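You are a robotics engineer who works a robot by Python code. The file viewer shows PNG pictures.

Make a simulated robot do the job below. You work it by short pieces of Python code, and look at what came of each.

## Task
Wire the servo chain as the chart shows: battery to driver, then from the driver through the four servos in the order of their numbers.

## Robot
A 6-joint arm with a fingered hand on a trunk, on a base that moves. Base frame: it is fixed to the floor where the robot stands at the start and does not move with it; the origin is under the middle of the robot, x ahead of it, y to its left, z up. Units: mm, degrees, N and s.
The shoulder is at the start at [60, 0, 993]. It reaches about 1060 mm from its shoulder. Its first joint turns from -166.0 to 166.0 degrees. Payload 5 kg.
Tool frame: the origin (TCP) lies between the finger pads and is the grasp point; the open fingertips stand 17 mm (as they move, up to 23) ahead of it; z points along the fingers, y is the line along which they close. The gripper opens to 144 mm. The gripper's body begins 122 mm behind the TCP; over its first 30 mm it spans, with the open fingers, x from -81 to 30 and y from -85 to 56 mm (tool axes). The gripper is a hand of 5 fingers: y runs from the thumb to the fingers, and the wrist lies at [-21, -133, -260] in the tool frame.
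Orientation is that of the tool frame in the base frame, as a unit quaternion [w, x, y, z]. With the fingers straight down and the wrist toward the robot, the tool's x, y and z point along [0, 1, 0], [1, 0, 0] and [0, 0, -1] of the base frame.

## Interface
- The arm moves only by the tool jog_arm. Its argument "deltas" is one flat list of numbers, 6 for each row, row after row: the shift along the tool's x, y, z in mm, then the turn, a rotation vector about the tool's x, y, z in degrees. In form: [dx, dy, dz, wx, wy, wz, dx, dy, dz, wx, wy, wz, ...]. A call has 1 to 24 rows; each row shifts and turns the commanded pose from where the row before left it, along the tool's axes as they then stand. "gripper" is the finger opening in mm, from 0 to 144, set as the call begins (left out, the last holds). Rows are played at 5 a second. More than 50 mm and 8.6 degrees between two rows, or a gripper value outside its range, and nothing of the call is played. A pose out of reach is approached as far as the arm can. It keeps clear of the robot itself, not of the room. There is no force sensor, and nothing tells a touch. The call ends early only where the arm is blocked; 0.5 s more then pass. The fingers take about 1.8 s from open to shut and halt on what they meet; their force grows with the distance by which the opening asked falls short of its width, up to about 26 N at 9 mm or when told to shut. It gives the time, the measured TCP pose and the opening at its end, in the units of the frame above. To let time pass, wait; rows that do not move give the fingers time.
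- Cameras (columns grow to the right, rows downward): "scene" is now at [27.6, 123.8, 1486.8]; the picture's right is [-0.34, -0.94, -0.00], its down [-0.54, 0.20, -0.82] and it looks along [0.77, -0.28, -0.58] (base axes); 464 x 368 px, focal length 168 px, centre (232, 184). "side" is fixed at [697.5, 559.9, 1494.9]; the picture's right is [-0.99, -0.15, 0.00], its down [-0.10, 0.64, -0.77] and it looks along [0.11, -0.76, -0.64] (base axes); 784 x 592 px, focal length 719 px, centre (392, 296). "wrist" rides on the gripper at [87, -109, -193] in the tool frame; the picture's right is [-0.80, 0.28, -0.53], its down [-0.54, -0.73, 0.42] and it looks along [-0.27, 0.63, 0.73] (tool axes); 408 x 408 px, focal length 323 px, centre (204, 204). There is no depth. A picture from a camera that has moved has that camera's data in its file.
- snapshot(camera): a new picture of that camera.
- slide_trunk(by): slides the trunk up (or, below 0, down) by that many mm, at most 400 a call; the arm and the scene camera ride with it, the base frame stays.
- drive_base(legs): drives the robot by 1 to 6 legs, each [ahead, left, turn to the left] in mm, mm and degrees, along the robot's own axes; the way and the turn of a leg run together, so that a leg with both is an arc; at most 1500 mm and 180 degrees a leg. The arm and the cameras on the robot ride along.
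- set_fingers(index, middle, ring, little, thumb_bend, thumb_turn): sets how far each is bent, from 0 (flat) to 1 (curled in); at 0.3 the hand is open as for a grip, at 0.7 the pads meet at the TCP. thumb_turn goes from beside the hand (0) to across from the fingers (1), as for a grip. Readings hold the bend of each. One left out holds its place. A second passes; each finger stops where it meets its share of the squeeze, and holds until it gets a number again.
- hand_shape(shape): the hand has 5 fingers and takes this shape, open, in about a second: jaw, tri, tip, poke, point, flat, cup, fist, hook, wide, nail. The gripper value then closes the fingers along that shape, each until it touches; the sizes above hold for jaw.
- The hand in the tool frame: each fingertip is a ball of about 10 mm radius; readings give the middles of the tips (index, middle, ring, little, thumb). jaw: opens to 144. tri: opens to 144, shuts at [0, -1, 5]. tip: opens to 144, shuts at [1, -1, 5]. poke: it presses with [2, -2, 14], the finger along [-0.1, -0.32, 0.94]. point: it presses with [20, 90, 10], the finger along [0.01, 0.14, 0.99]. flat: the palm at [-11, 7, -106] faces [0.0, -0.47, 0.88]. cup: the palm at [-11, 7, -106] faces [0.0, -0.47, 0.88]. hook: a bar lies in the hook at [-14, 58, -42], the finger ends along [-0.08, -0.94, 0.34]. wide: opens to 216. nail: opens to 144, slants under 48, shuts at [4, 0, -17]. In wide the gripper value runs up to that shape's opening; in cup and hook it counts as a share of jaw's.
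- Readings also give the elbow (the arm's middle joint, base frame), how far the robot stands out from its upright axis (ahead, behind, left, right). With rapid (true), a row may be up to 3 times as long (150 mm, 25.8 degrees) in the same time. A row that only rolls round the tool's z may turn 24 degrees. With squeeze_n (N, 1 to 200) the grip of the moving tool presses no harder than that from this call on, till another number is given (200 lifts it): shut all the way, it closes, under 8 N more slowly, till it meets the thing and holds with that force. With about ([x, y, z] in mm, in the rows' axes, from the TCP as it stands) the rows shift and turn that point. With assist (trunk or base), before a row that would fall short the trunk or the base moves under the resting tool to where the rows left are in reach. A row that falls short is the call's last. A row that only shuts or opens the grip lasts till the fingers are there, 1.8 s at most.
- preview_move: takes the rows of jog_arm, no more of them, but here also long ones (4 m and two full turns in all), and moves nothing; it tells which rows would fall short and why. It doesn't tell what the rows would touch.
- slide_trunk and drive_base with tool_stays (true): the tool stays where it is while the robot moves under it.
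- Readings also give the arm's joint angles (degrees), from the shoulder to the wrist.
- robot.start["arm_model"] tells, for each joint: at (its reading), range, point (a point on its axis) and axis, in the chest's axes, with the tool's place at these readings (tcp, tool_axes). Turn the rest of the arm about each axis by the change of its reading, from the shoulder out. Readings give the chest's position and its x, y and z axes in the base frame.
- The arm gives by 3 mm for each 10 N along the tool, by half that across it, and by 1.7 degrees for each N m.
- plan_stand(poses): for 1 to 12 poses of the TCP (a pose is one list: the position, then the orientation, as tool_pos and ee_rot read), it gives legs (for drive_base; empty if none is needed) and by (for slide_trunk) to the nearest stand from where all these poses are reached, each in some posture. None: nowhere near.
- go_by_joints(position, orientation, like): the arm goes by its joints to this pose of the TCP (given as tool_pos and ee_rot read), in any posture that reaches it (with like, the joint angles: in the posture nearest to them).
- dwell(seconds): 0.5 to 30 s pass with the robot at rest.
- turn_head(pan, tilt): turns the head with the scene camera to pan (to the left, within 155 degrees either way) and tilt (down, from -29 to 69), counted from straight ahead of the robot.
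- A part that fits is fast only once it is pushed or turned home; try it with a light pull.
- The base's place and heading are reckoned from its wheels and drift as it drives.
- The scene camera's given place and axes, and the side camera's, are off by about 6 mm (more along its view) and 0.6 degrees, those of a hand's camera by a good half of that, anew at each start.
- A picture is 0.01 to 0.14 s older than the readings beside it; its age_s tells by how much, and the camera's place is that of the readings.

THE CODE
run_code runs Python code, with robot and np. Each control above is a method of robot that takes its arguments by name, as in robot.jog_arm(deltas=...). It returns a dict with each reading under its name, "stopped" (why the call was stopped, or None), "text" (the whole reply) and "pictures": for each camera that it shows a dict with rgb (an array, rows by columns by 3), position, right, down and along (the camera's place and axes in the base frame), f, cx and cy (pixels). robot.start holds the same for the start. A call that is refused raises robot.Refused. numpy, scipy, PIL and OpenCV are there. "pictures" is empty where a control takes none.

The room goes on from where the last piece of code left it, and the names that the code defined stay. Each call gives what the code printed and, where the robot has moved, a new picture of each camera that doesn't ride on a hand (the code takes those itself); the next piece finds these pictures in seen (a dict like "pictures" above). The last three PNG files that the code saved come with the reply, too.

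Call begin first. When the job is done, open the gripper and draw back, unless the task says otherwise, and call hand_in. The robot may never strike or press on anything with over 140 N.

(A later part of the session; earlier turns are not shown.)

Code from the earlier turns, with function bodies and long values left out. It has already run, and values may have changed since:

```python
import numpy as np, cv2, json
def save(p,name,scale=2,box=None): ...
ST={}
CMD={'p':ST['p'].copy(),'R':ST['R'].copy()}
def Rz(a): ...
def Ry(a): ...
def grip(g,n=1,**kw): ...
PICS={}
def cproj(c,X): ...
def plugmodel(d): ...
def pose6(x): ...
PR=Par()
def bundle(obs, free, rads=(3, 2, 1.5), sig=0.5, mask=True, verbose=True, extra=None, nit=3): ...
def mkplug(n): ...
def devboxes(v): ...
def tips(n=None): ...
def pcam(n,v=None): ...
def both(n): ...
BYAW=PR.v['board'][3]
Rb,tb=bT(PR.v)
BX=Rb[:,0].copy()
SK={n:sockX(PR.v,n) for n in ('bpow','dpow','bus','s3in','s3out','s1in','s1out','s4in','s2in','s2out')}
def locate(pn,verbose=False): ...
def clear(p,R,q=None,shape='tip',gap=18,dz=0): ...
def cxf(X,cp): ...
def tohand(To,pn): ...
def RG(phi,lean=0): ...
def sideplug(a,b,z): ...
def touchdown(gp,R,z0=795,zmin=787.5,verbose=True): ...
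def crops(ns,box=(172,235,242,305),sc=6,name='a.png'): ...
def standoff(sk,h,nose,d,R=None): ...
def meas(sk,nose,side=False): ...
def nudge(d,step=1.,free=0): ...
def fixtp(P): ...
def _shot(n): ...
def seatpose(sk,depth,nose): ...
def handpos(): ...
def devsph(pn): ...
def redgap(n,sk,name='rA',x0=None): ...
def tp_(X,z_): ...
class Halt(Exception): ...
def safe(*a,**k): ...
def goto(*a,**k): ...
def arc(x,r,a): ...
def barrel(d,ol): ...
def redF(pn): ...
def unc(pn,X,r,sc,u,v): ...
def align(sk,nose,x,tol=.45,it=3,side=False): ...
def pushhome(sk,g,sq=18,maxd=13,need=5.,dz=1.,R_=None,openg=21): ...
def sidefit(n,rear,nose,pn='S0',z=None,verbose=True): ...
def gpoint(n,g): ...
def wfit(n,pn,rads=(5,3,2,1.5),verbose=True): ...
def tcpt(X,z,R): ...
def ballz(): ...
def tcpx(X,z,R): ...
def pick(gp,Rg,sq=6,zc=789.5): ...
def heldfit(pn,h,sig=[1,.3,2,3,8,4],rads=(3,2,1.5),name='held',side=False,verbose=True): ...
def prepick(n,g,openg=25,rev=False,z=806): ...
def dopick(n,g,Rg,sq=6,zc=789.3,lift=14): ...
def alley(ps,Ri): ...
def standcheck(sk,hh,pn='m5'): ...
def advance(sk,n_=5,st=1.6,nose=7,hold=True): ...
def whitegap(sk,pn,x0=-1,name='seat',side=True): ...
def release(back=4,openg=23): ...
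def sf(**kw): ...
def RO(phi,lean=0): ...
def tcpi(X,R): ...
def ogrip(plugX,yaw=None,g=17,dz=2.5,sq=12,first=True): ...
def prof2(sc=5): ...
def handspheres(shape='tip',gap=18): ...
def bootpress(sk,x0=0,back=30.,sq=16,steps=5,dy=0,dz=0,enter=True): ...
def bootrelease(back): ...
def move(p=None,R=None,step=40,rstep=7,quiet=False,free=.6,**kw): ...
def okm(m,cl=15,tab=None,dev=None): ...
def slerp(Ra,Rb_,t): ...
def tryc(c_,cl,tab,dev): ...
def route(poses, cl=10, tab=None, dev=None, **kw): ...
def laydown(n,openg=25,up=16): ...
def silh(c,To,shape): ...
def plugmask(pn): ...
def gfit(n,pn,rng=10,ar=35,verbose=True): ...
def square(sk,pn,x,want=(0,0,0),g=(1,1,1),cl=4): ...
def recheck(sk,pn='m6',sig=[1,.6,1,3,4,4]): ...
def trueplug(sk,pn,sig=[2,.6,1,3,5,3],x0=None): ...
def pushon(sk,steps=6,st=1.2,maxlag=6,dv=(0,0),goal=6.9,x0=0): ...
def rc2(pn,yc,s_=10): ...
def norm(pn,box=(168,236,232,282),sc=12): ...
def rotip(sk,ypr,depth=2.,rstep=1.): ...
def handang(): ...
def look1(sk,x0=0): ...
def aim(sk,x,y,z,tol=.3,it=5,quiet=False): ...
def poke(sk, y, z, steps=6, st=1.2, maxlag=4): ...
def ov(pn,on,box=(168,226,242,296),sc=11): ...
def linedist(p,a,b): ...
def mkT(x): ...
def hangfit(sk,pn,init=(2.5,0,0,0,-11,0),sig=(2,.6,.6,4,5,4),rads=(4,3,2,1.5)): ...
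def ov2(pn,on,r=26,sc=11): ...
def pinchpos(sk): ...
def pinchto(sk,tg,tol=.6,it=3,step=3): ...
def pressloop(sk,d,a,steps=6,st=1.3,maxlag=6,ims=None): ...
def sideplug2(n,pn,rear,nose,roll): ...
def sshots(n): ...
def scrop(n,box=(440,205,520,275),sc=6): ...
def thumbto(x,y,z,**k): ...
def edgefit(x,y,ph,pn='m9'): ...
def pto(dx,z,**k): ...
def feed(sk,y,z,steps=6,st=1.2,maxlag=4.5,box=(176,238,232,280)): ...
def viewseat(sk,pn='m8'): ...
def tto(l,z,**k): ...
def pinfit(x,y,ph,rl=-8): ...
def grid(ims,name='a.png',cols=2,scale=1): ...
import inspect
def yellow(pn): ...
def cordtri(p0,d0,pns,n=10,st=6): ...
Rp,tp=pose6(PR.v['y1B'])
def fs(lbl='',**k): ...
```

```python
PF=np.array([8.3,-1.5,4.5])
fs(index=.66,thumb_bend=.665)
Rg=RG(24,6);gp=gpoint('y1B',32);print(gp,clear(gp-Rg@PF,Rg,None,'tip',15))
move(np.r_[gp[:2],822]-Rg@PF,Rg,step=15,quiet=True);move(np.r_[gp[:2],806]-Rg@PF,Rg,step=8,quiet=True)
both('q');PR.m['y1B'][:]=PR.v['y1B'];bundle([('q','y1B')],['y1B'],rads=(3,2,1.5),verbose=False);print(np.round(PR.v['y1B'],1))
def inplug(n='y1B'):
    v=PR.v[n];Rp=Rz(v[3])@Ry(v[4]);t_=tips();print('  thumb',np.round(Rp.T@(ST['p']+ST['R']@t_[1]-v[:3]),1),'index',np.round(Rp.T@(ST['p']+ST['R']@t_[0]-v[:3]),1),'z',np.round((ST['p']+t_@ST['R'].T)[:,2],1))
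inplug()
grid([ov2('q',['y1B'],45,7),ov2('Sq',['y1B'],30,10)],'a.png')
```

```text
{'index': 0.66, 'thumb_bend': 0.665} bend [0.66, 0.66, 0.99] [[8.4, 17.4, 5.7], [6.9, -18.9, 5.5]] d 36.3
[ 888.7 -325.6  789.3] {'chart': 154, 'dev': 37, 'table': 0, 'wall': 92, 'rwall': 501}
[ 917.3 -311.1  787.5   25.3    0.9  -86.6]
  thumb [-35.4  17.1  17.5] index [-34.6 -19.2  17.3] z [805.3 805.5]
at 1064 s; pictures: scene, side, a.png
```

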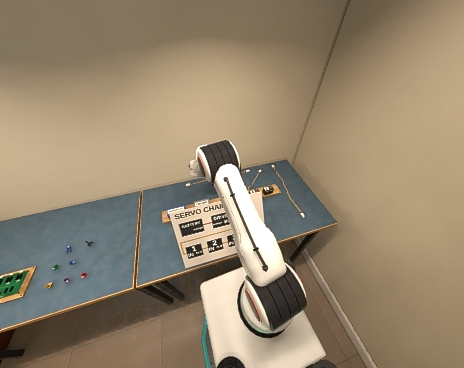

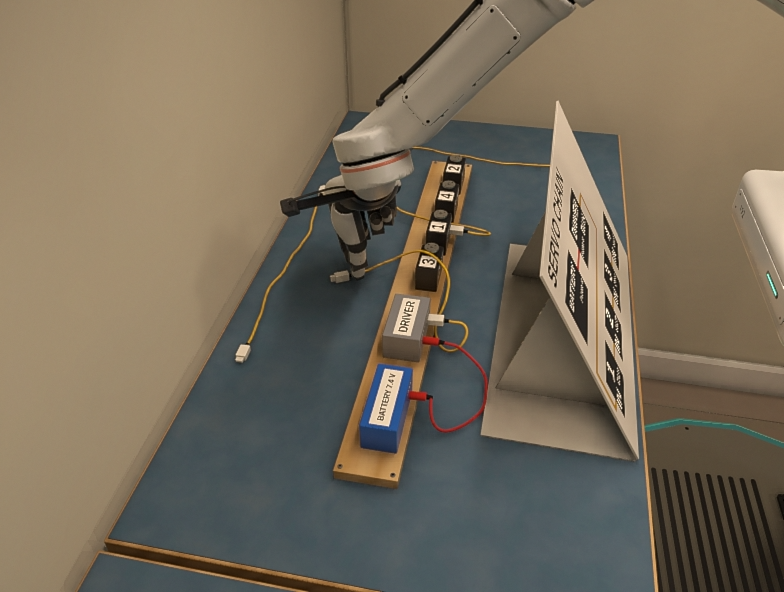

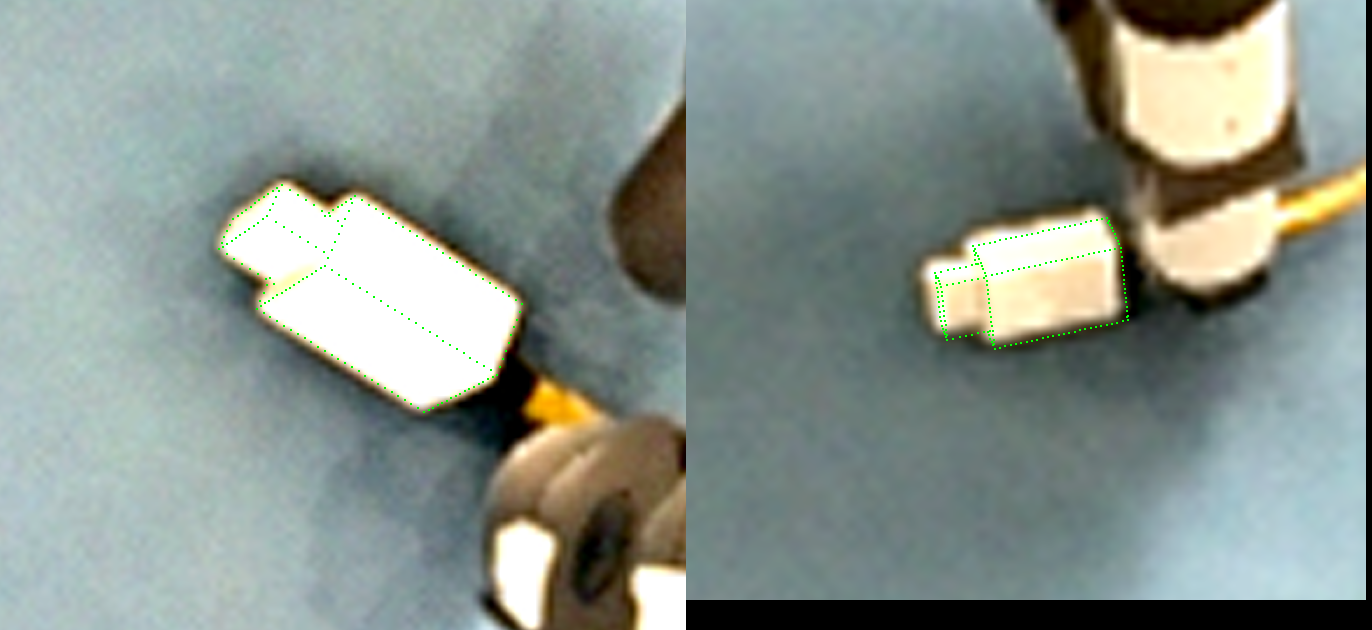

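```python
Hp=Rz(PR.v['y1B'][3])
def bz(): return (ST['p']+tips().mean(0)@ST['R'].T)[2]
move(CMD['p']+Hp@[3,.5,0]+[0,0,795-bz()],step=4,quiet=True,free=.4);inplug()
move(CMD['p']+[0,0,789.3-bz()],step=2,quiet=True,free=0);inplug();print(ST['p']-CMD['p'])
both('q');ims=[ov2('q',['y1B'],45,7)]
grip_kw=dict()
fs(index=.69,thumb_bend=.69);inplug()
fs(index=.725,thumb_bend=.72);inplug()
both('q');ims+=[ov2('q',['y1B'],45,7),ov2('Sq',['y1B'],30,10)]
grid(ims,'a.png',3)
```

```text
thumb [-31.3  16.3   5.9] index [-30.6 -20.1   5.8] z [793.8 793.8]
  thumb [-31.6  17.7   6.7] index [-30.8 -19.8   4.7] z [792.6 794.6]
[ 0.1 -0.5  2.8]
 {'index': 0.69, 'thumb_bend': 0.69} bend [0.69, 0.68, 0.99] [[7.9, 10.4, 6.7], [6.8, -14.9, 5.4]] d 25.4
  thumb [-31.5  12.3   5.1] index [-31.  -13.    3.8] z [791.8 793.1]
 {'index': 0.725, 'thumb_bend': 0.72} bend [0.72, 0.69, 0.99] [[7.4, 2.3, 1.7], [8.2, -12.2, 4.2]] d 14.7
  thumb [-30.9   9.6   6. ] index [-31.7  -4.8   8.6] z [796.5 793.9]
at 1068 s; pictures: scene, side, a.png
```

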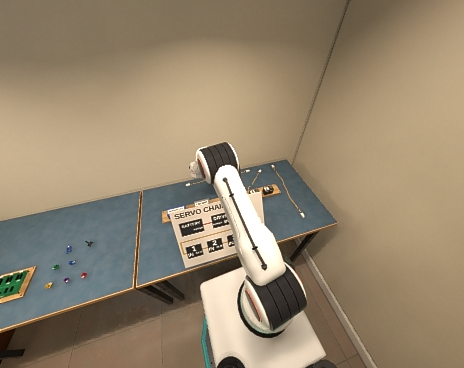

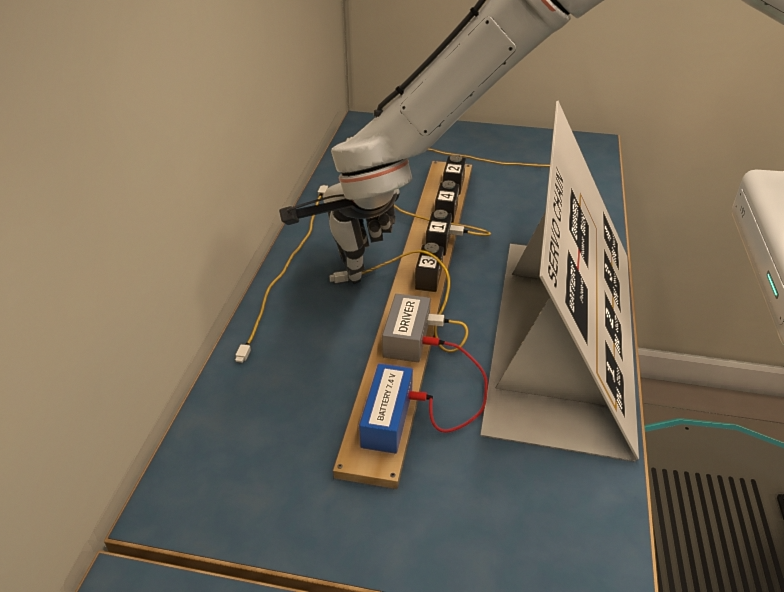

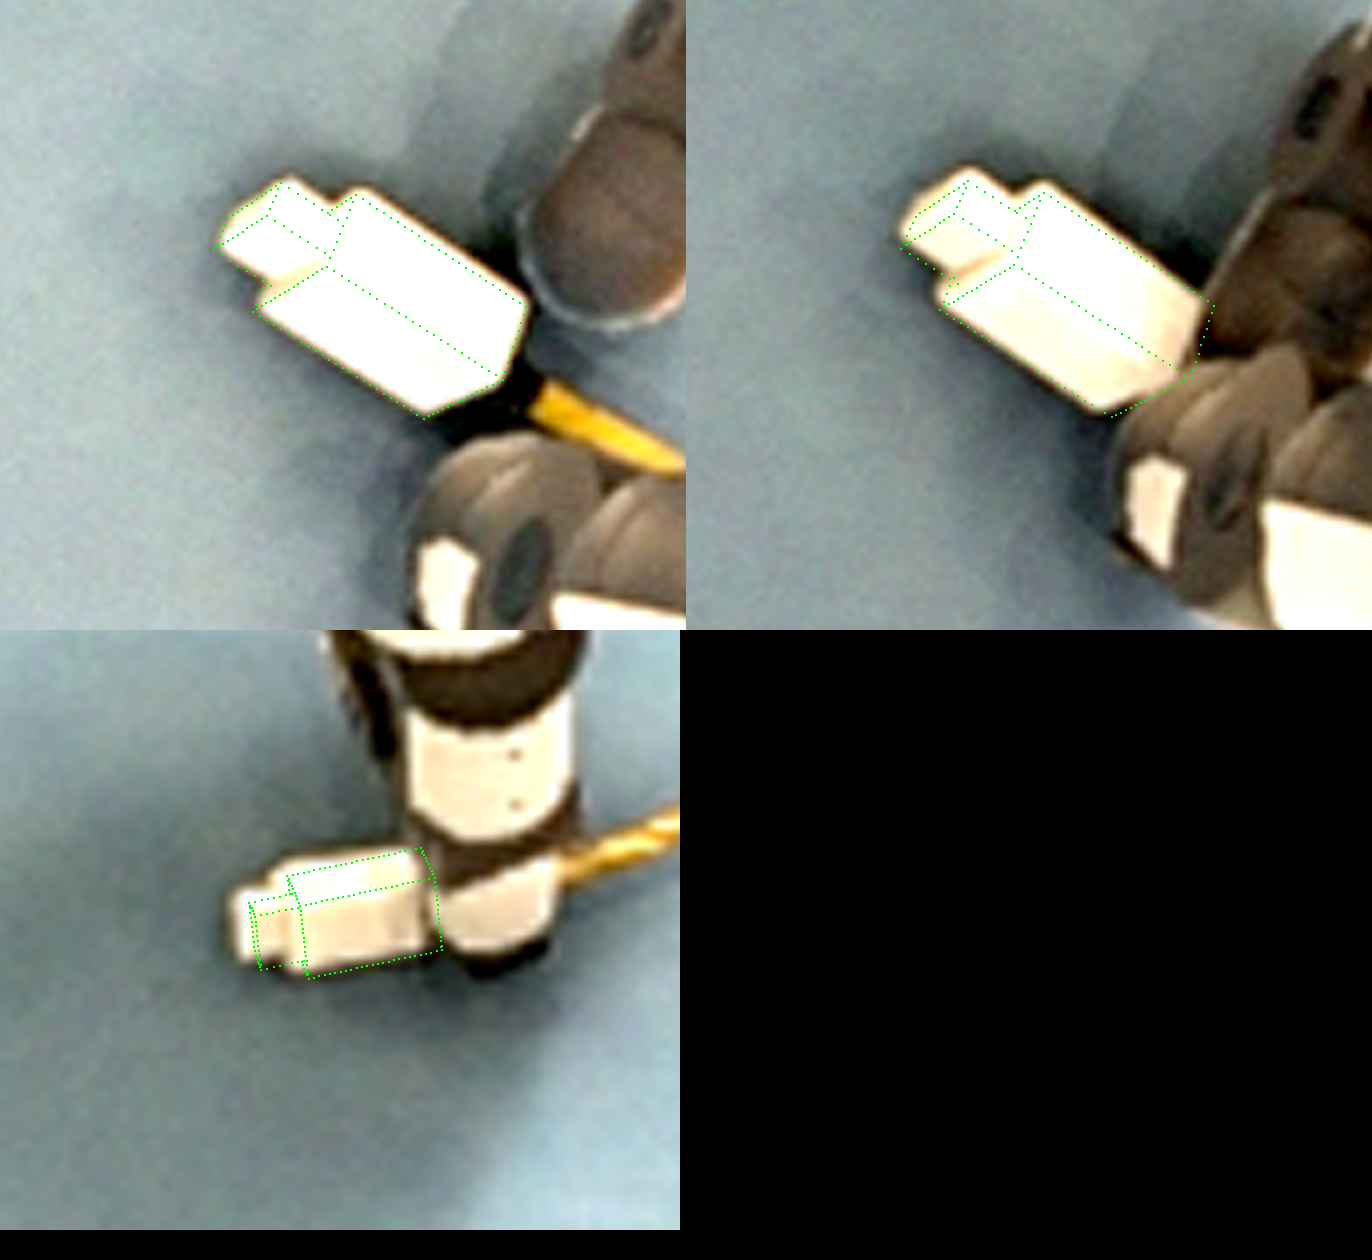

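```python
move(CMD['p']+[0,0,3],step=2,quiet=True,free=0)
fs(index=.65,thumb_bend=.66)
move(CMD['p']+[0,0,40],step=8,quiet=True)
R=RG(10,0);move(np.array([850,-385,885.])-R@PF,R,step=15,quiet=True);both('c1');locate('c1')
R=RG(-15,0);move(np.array([830,-420,885.])-R@PF,R,step=15,quiet=True);both('c2');locate('c2')
grid([PICS['c1'],PICS['c2']],'a.png',2,2.3)
save(PICS['Sc2'],'b.png',6,(300,210,520,370))
```

```text
{'index': 0.65, 'thumb_bend': 0.66} bend [0.65, 0.65, 0.99] [[7.8, 19.4, 4.9], [6.9, -19.6, 4.4]] d 39.0
at 1075 s; pictures: scene, side, a.png, b.png
```

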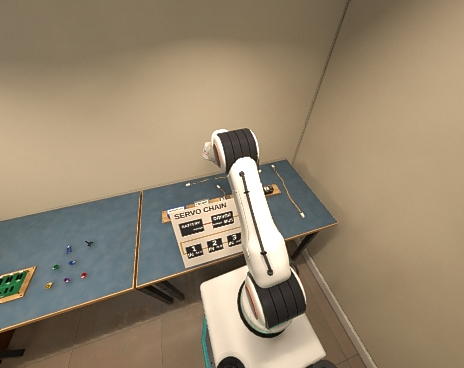

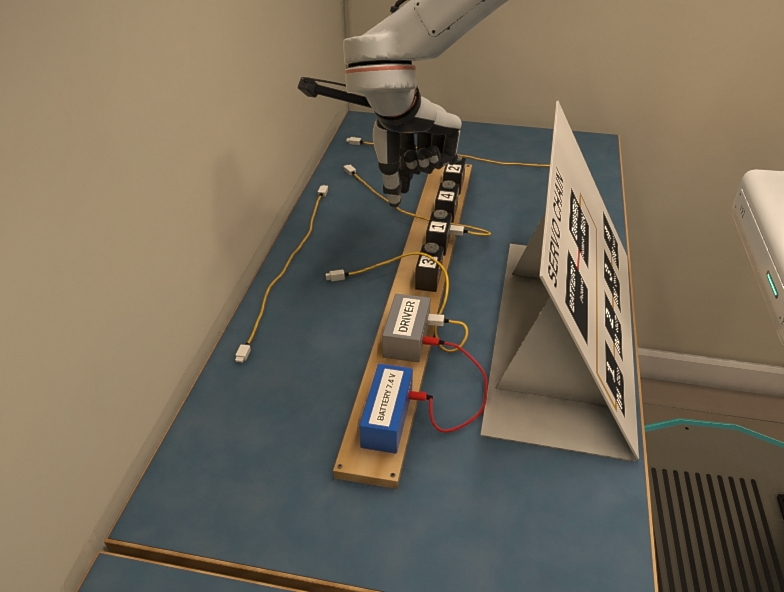

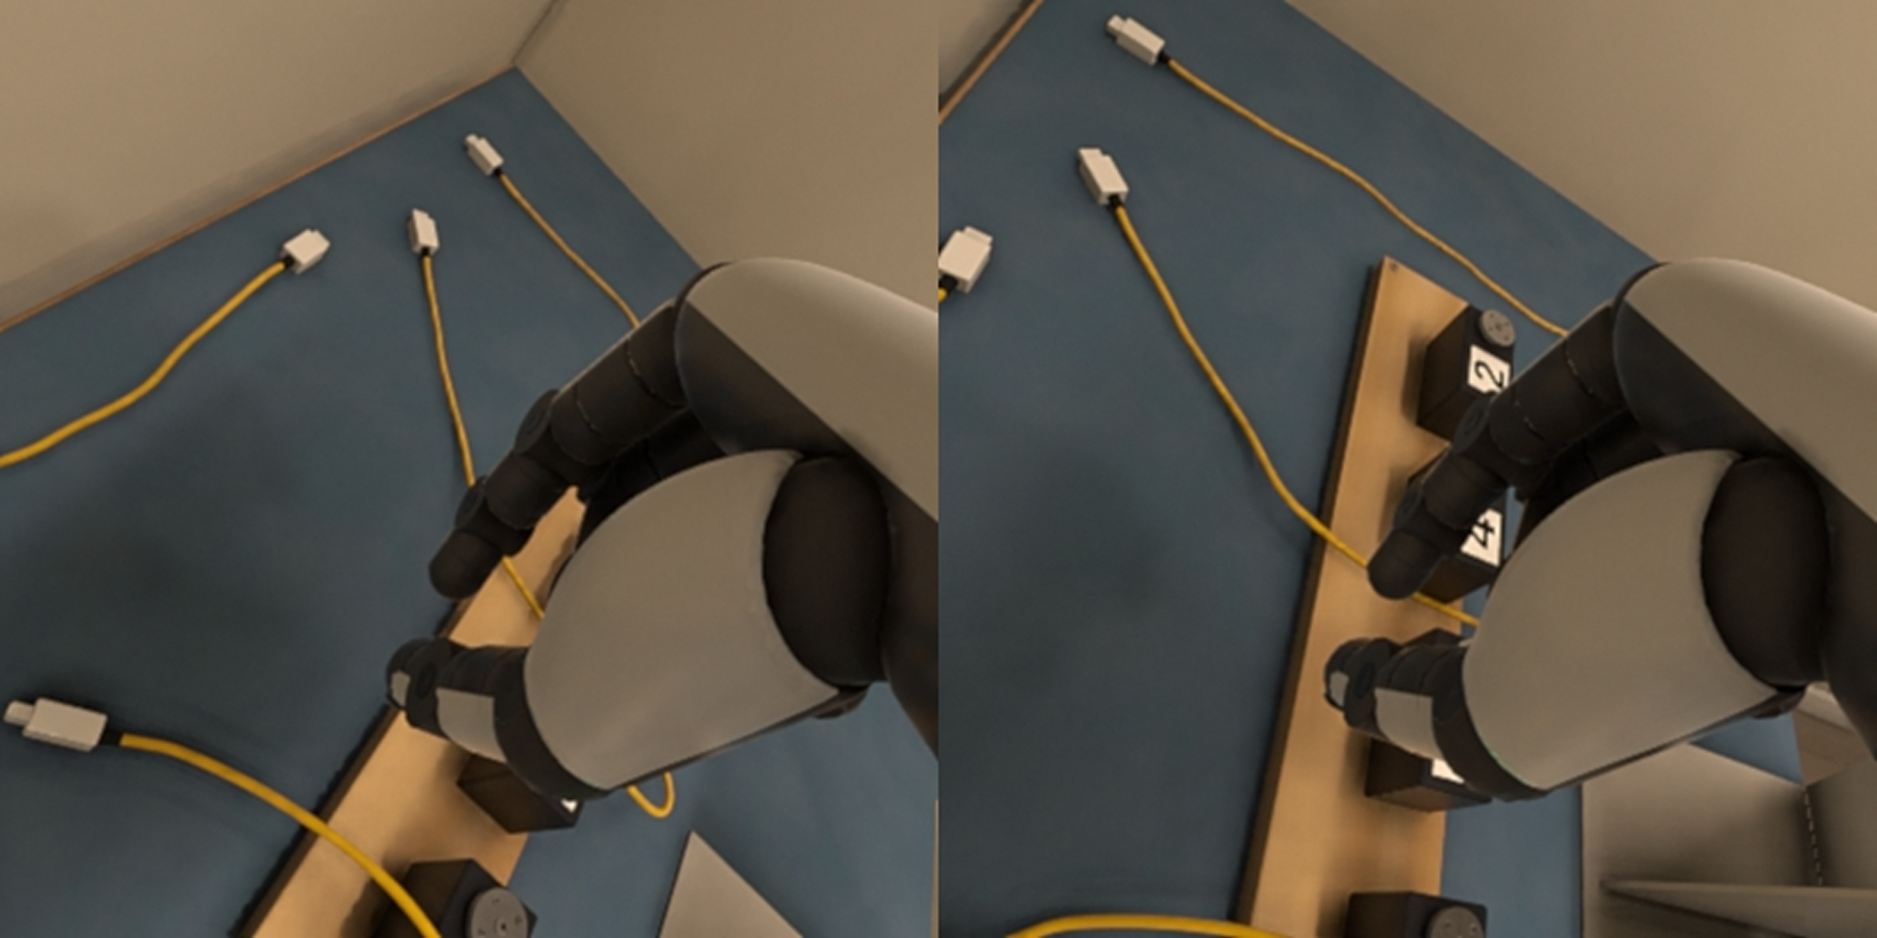

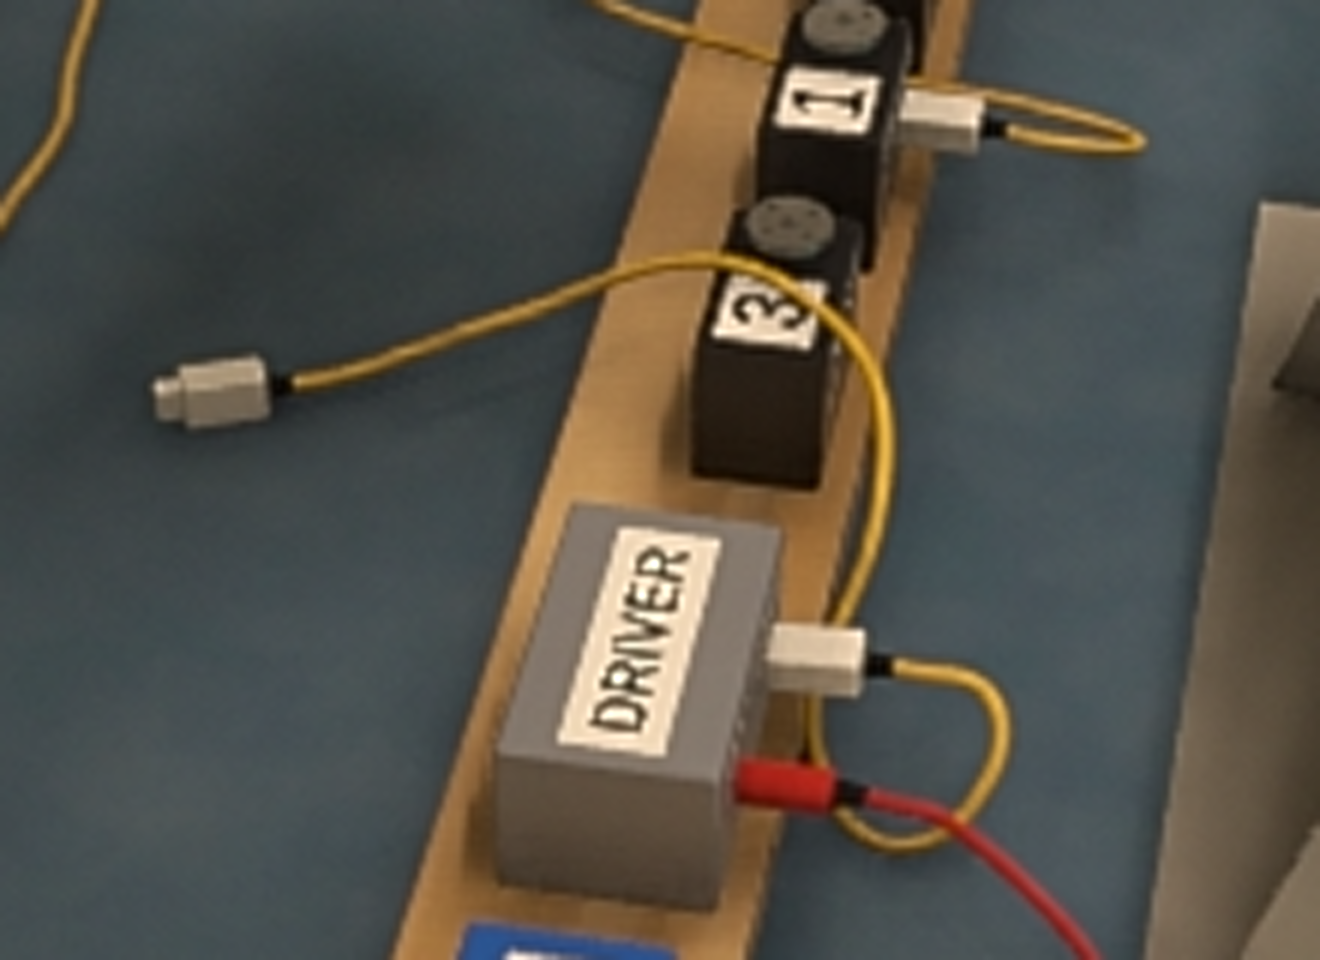

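```python
PR.add('y1B',[922,-310,787.3,23,2,-88],[4,4,.7,6,5,8]);mkplug('y1B')
bundle([('c1','y1B'),('Sc2','y1B')],['y1B'],rads=(4,3,2,1.5),verbose=False);print(np.round(PR.v['y1B'],1))
Rp,tp=pose6(PR.v['y1B'])
P=cordtri(tp-Rp[:,0]*26,-Rp[:,0],['c1','Sc2'],n=20)
def ovp(pn,P,box=None,sc=4):
    im=PICS[pn]['rgb'];u=cproj(pcam(pn),P)
    if box is None: box=(max(0,int(u[:,0].min())-25),max(0,int(u[:,1].min())-20),int(u[:,0].max())+25,int(u[:,1].max())+20)
    im=cv2.resize(im[box[1]:box[3],box[0]:box[2]],None,fx=sc,fy=sc,interpolation=cv2.INTER_CUBIC)
    for a in u: cv2.circle(im,(int((a[0]-box[0])*sc),int((a[1]-box[1])*sc)),2,(255,0,0),-1)
    return im
grid([ovp('c1',P),ovp('Sc2',P,sc=6),ov2('Sc2',['y1B'],24,8)],'a.png')
```

```text
[ 924.6 -311.9  788.3   28.6    2.3  -98.4]
[ 896.5 -327.4  787.3] 0.148
[ 891.4 -330.3  786. ] 0.214
[ 886.  -333.   785.8] 0.212
[ 880.1 -334.9  786.8] 0.21
[ 874.  -335.9  789.2] 0.178
[ 868.4 -336.4  792.1] 0.179
[ 863.2 -336.5  795.5] 0.173
[ 857.8 -336.8  798.2] 0.159
[ 852.4 -337.1  800.8] 0.178
[ 847.  -337.1  803.5] 0.181
[ 841.7 -337.   806.3] 0.195
[ 836.5 -336.6  809.3] 0.185
[ 831.3 -336.1  812.3] 0.217
[ 826.4 -335.7  815.7] 0.218
[ 821.2 -335.   818.7] 0.223
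[ 815.9 -334.3  821.4] 0.319
[ 811.2 -333.   825.1] 0.362
[ 806.6 -331.4  828.7] 0.406
[ 801.7 -330.1  831.9] 0.411
[ 796.4 -328.5  834.4] 0.437
at 1075 s; pictures: a.png
```

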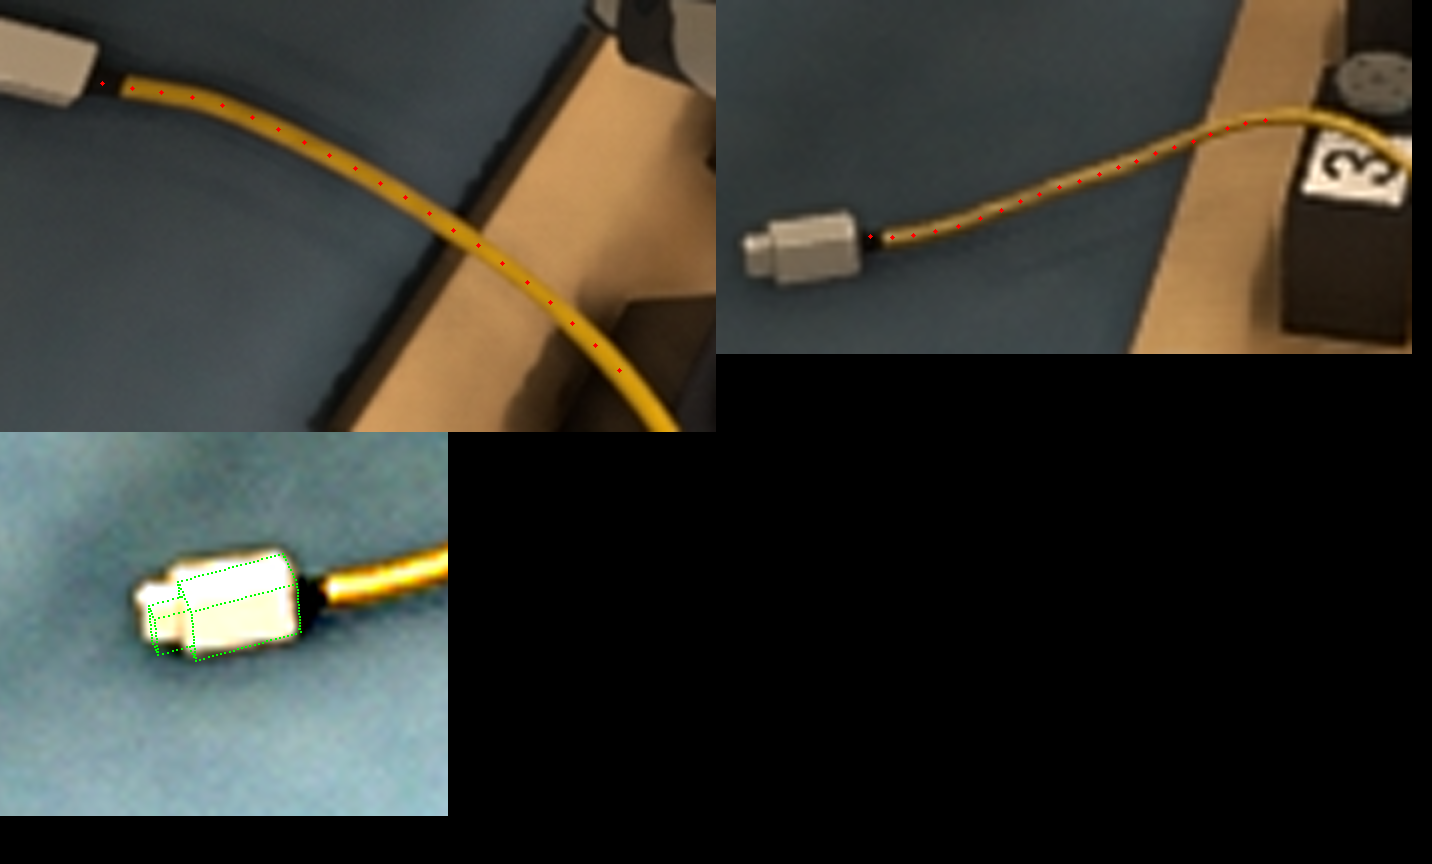

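```python
for lo,hi in devboxes(PR.v): print(np.round(lo,1),np.round(hi,1))
print('SK in board',{k:np.round(Rb.T@(v-tb),1).tolist() for k,v in SK.items()})
G31=(SK['s3out']+SK['s1in'])/2
for L in (0,6,12,18):
    R=RG(BYAW,L);print(L,clear(np.array([857.8,-336.8,798.2])-R@PF,R,None,'tip',10),clear(G31-BX*58-R@PF,R,None,'tip',10),clear(G31-BX*20-[0,0,11]-R@PF,R,None,'tip',10))
```

```text
[  0.  255.8 -41. ] [ 33.  313.8   0. ]
[  3.5 254.8   0. ] [ 29.5 280.8   5.5]
[  0.  160.8 -41. ] [ 33.  218.8   0. ]
[  3.5 159.8   0. ] [ 29.5 185.8   5.5]
[  0.   65.8 -41. ] [ 33.  123.8   0. ]
[ 3.5 64.8  0. ] [29.5 90.8  5.5]
[  0. -29. -41.] [33. 29.  0.]
[  3.5 -30.    0. ] [29.5 -4.   5.5]
[  0.  380.8 -41. ] [ 48.  470.8  -0.1]
[  0. 518. -41.] [ 44.  634.   -0.2]
SK in board {'bpow': [-0.5, 549.0, -22.1], 'dpow': [-0.5, 445.8, -22.1], 'bus': [-0.5, 401.8, -22.1], 's3in': [-0.5, 298.9, -22.1], 's3out': [-0.5, 268.8, -22.1], 's1in': [-0.5, 203.9, -22.1], 's1out': [-0.5, 173.8, -22.1], 's4in': [-0.5, 109.0, -22.1], 's2in': [-0.5, 14.1, -22.1], 's2out': [-0.5, -16.0, -22.1], 's4out': [-0.5, 78.9, -22.1]}
0 {'chart': 142, 'dev': 9, 'table': 8, 'wall': 78, 'rwall': 492} {'chart': -2, 'dev': 53, 'table': 27, 'wall': 244, 'rwall': 457} {'chart': 31, 'dev': 14, 'table': 16, 'wall': 206, 'rwall': 457}
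6 {'chart': 151, 'dev': 17, 'table': 8, 'wall': 57, 'rwall': 492} {'chart': 7, 'dev': 49, 'table': 28, 'wall': 222, 'rwall': 457} {'chart': 39, 'dev': 10, 'table': 17, 'wall': 184, 'rwall': 457}
12 {'chart': 162, 'dev': 25, 'table': 9, 'wall': 37, 'rwall': 492} {'chart': 16, 'dev': 44, 'table': 28, 'wall': 202, 'rwall': 457} {'chart': 48, 'dev': 5, 'table': 17, 'wall': 164, 'rwall': 457}
18 {'chart': 172, 'dev': 33, 'table': 10, 'wall': 18, 'rwall': 492} {'chart': 26, 'dev': 39, 'table': 29, 'wall': 183, 'rwall': 457} {'chart': 58, 'dev': 1, 'table': 18, 'wall': 145, 'rwall': 457}
at 1075 s; pictures: none, as the robot has not moved
```

```python
R=RG(0,10);gp=np.array([855.,-336.9,799.3])
safe([(gp+[0,0,40]-R@PF,R)],cl=8,step=15)
both('q');P=cordtri([874,-335.9,789.2],[-.87,0,.48],['q','Sq','c1'],n=5)
move(gp+[0,0,12]-R@PF,R,step=8,quiet=True);move(gp+[0,0,-1]-R@PF,R,step=4,quiet=True,free=.3)
print((ST['p']+tips()@ST['R'].T))
fs(index=.685,thumb_bend=.69);fs(index=.715,thumb_bend=.725);fs(index=.715,thumb_bend=.725)
both('q');ims=[norm('q',(90,190,260,340),5),scrop('Sq',(310,230,420,320),8)]
move(CMD['p']+[-6,0,14],step=4,quiet=True)
both('q');ims+=[norm('q',(90,190,260,340),5),scrop('Sq',(310,230,420,320),8)]
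grid(ims,'a.png')
```

```text
at [ 846.7 -337.3  844.7] err [-0.9  1.1 -0.5] [-0.3  0.2 -0.3] gap 23.4 J [-6.0, 56.4, 0.0, 73.6, -62.4, 82.4, 89.4]
[ 868.7 -335.6  792. ] 0.115
[ 863.6 -335.9  795.1] 0.09
[ 858.3 -336.1  798. ] 0.08
[ 852.9 -336.4  800.6] 0.082
[ 847.4 -336.7  802.9] 0.063
[[ 854.6 -357.4  795. ]
 [ 853.3 -319.   795.8]]
 {'index': 0.685, 'thumb_bend': 0.69} bend [0.68, 0.68, 0.99] [[8.3, 13.5, 6.7], [7.3, -15.2, 4.9]] d 28.8
 {'index': 0.715, 'thumb_bend': 0.725} bend [0.7, 0.71, 0.99] [[7.2, 9.7, 4.4], [8.0, -10.1, 4.6]] d 19.8
 {'index': 0.715, 'thumb_bend': 0.725} bend [0.7, 0.71, 0.99] [[7.2, 9.7, 4.4], [8.0, -10.1, 4.6]] d 19.8
at 1084 s; pictures: scene, side, a.png
```

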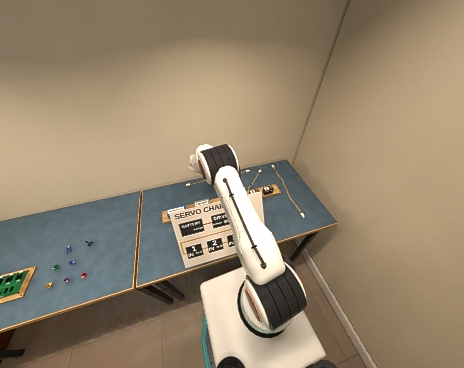

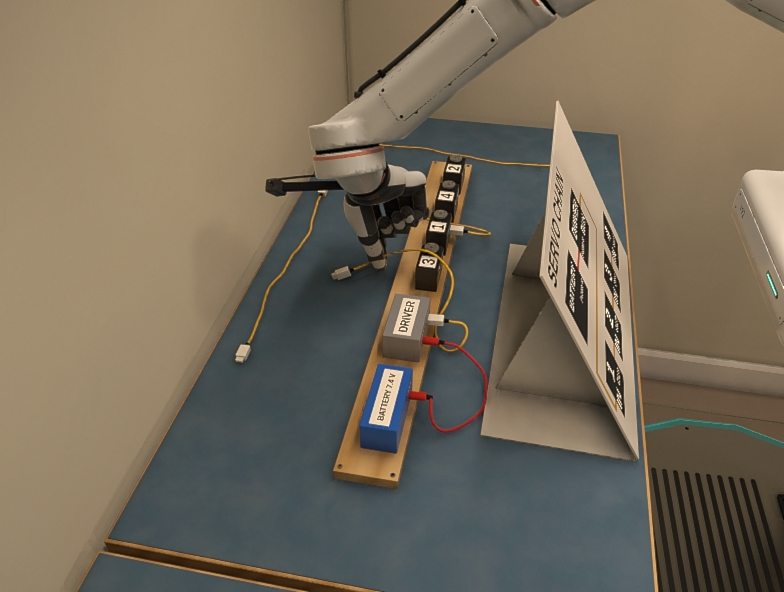

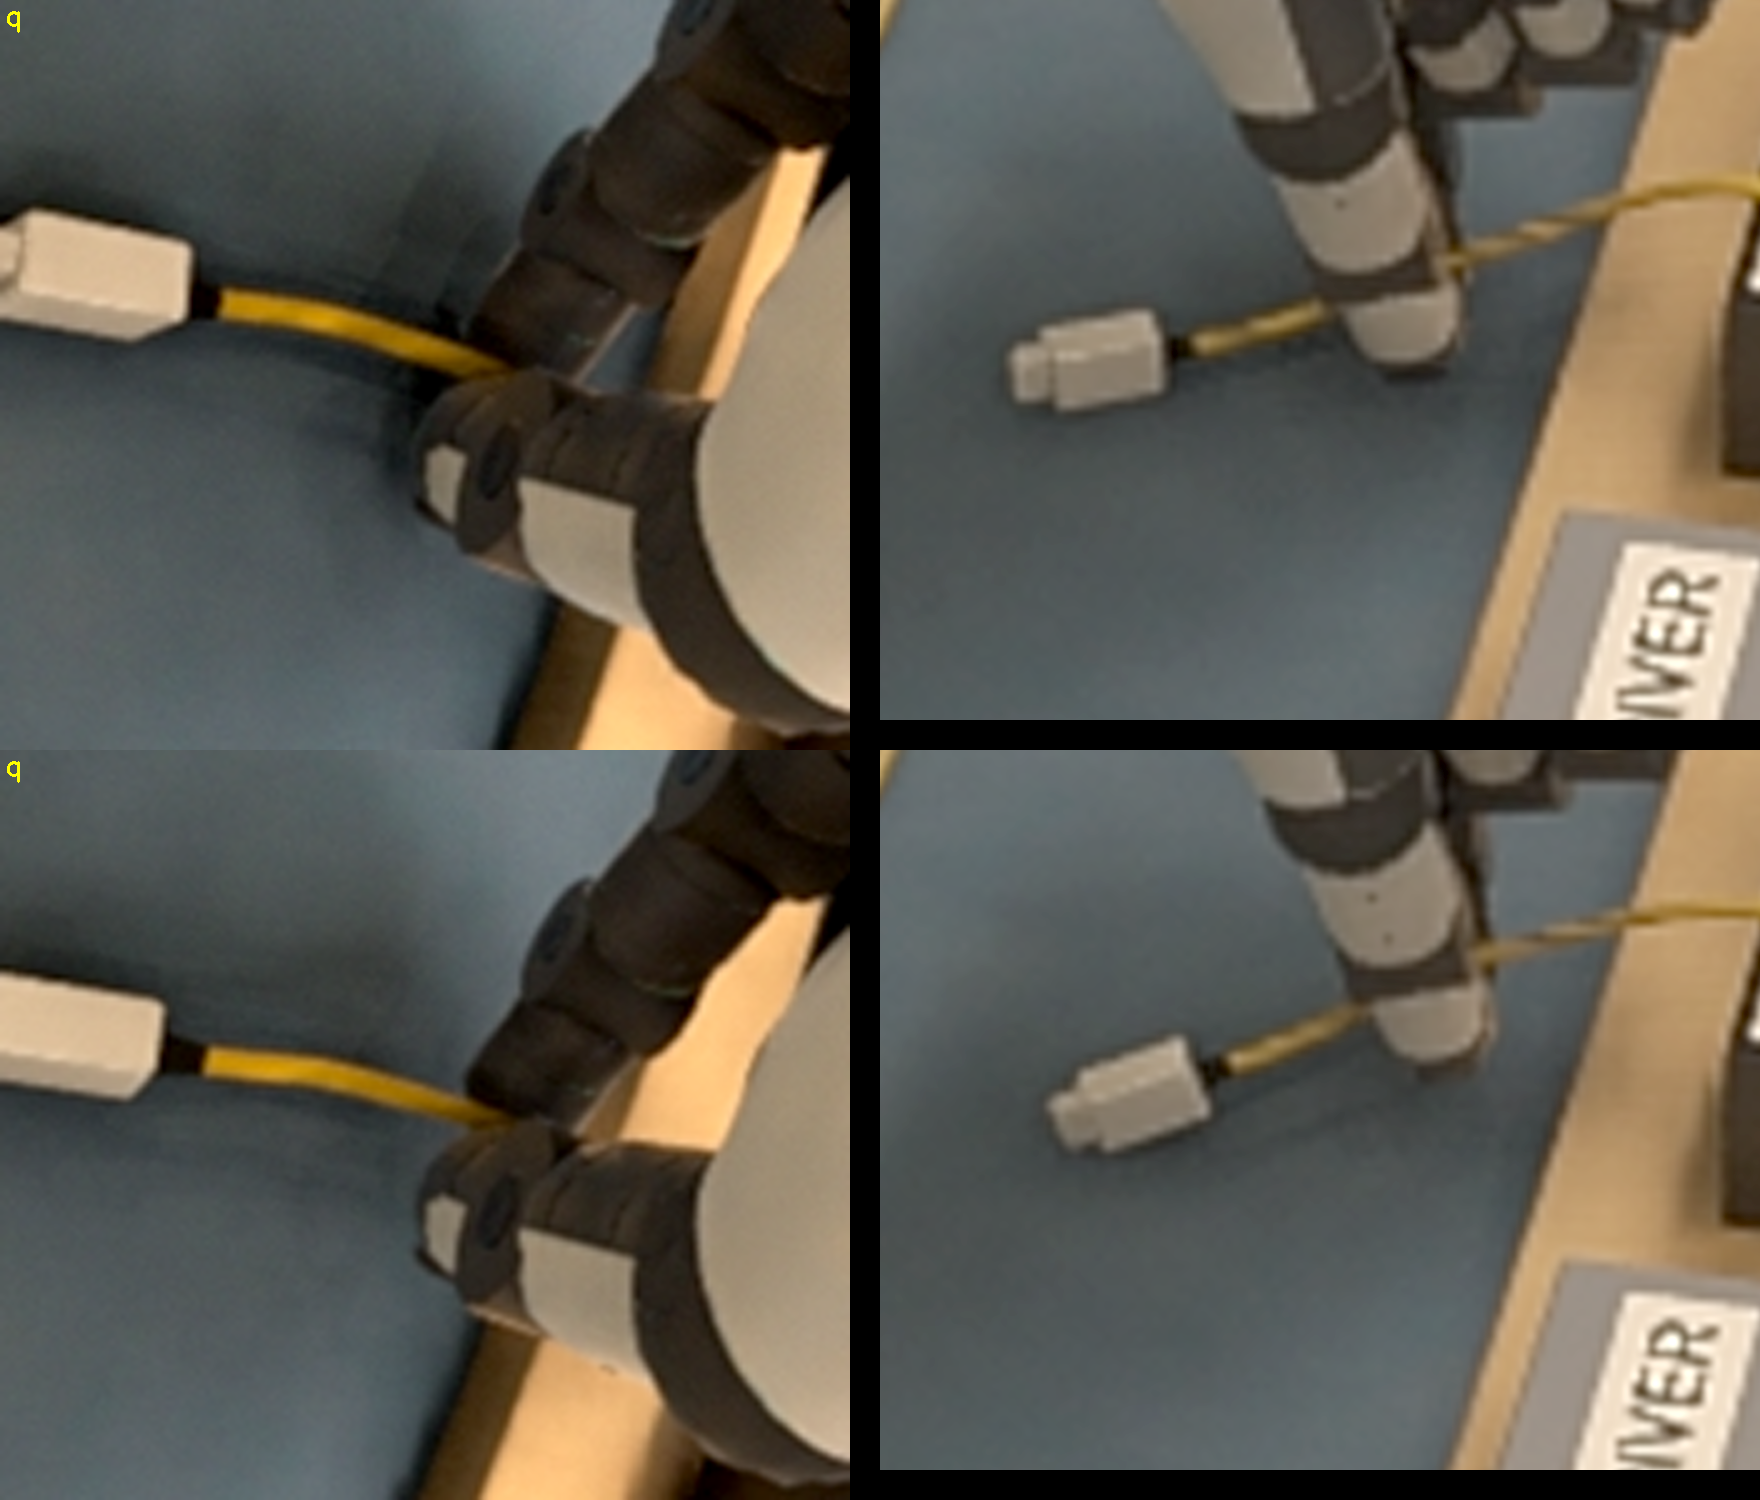

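```python
move(CMD['p']+[-10,0,22],step=5,quiet=True)
ims=[];im2=[]
def rollstep(i,t,**k):
    fs(index=i,thumb_bend=t,**k);both('q');a=norm('q',(70,200,230,320),4);cv2.putText(a,'%.3f %.3f'%(i,t),(60,25),0,.8,(255,0,0),2);ims.append(a);im2.append(scrop('Sq',(320,220,420,300),6))
for i,t in ((.715,.725),(.705,.735),(.695,.745),(.685,.755)): rollstep(i,t)
grid(ims,'a.png',2);grid(im2,'b.png',2)
```

```text
{'index': 0.715, 'thumb_bend': 0.725} bend [0.7, 0.71, 0.99] [[7.2, 9.7, 4.4], [8.0, -10.1, 4.6]] d 19.8
 {'index': 0.705, 'thumb_bend': 0.735} bend [0.68, 0.72, 0.99] [[9.2, 13.5, 5.9], [8.3, -7.4, 2.5]] d 21.2
 {'index': 0.695, 'thumb_bend': 0.745} bend [0.67, 0.72, 0.99] [[8.5, 13.9, 6.4], [8.1, -5.0, 1.5]] d 19.5
 {'index': 0.685, 'thumb_bend': 0.755} bend [0.66, 0.74, 0.99] [[9.1, 16.1, 6.9], [8.4, -1.4, 0.9]] d 18.5
at 1089 s; pictures: scene, side, a.png, b.png
```

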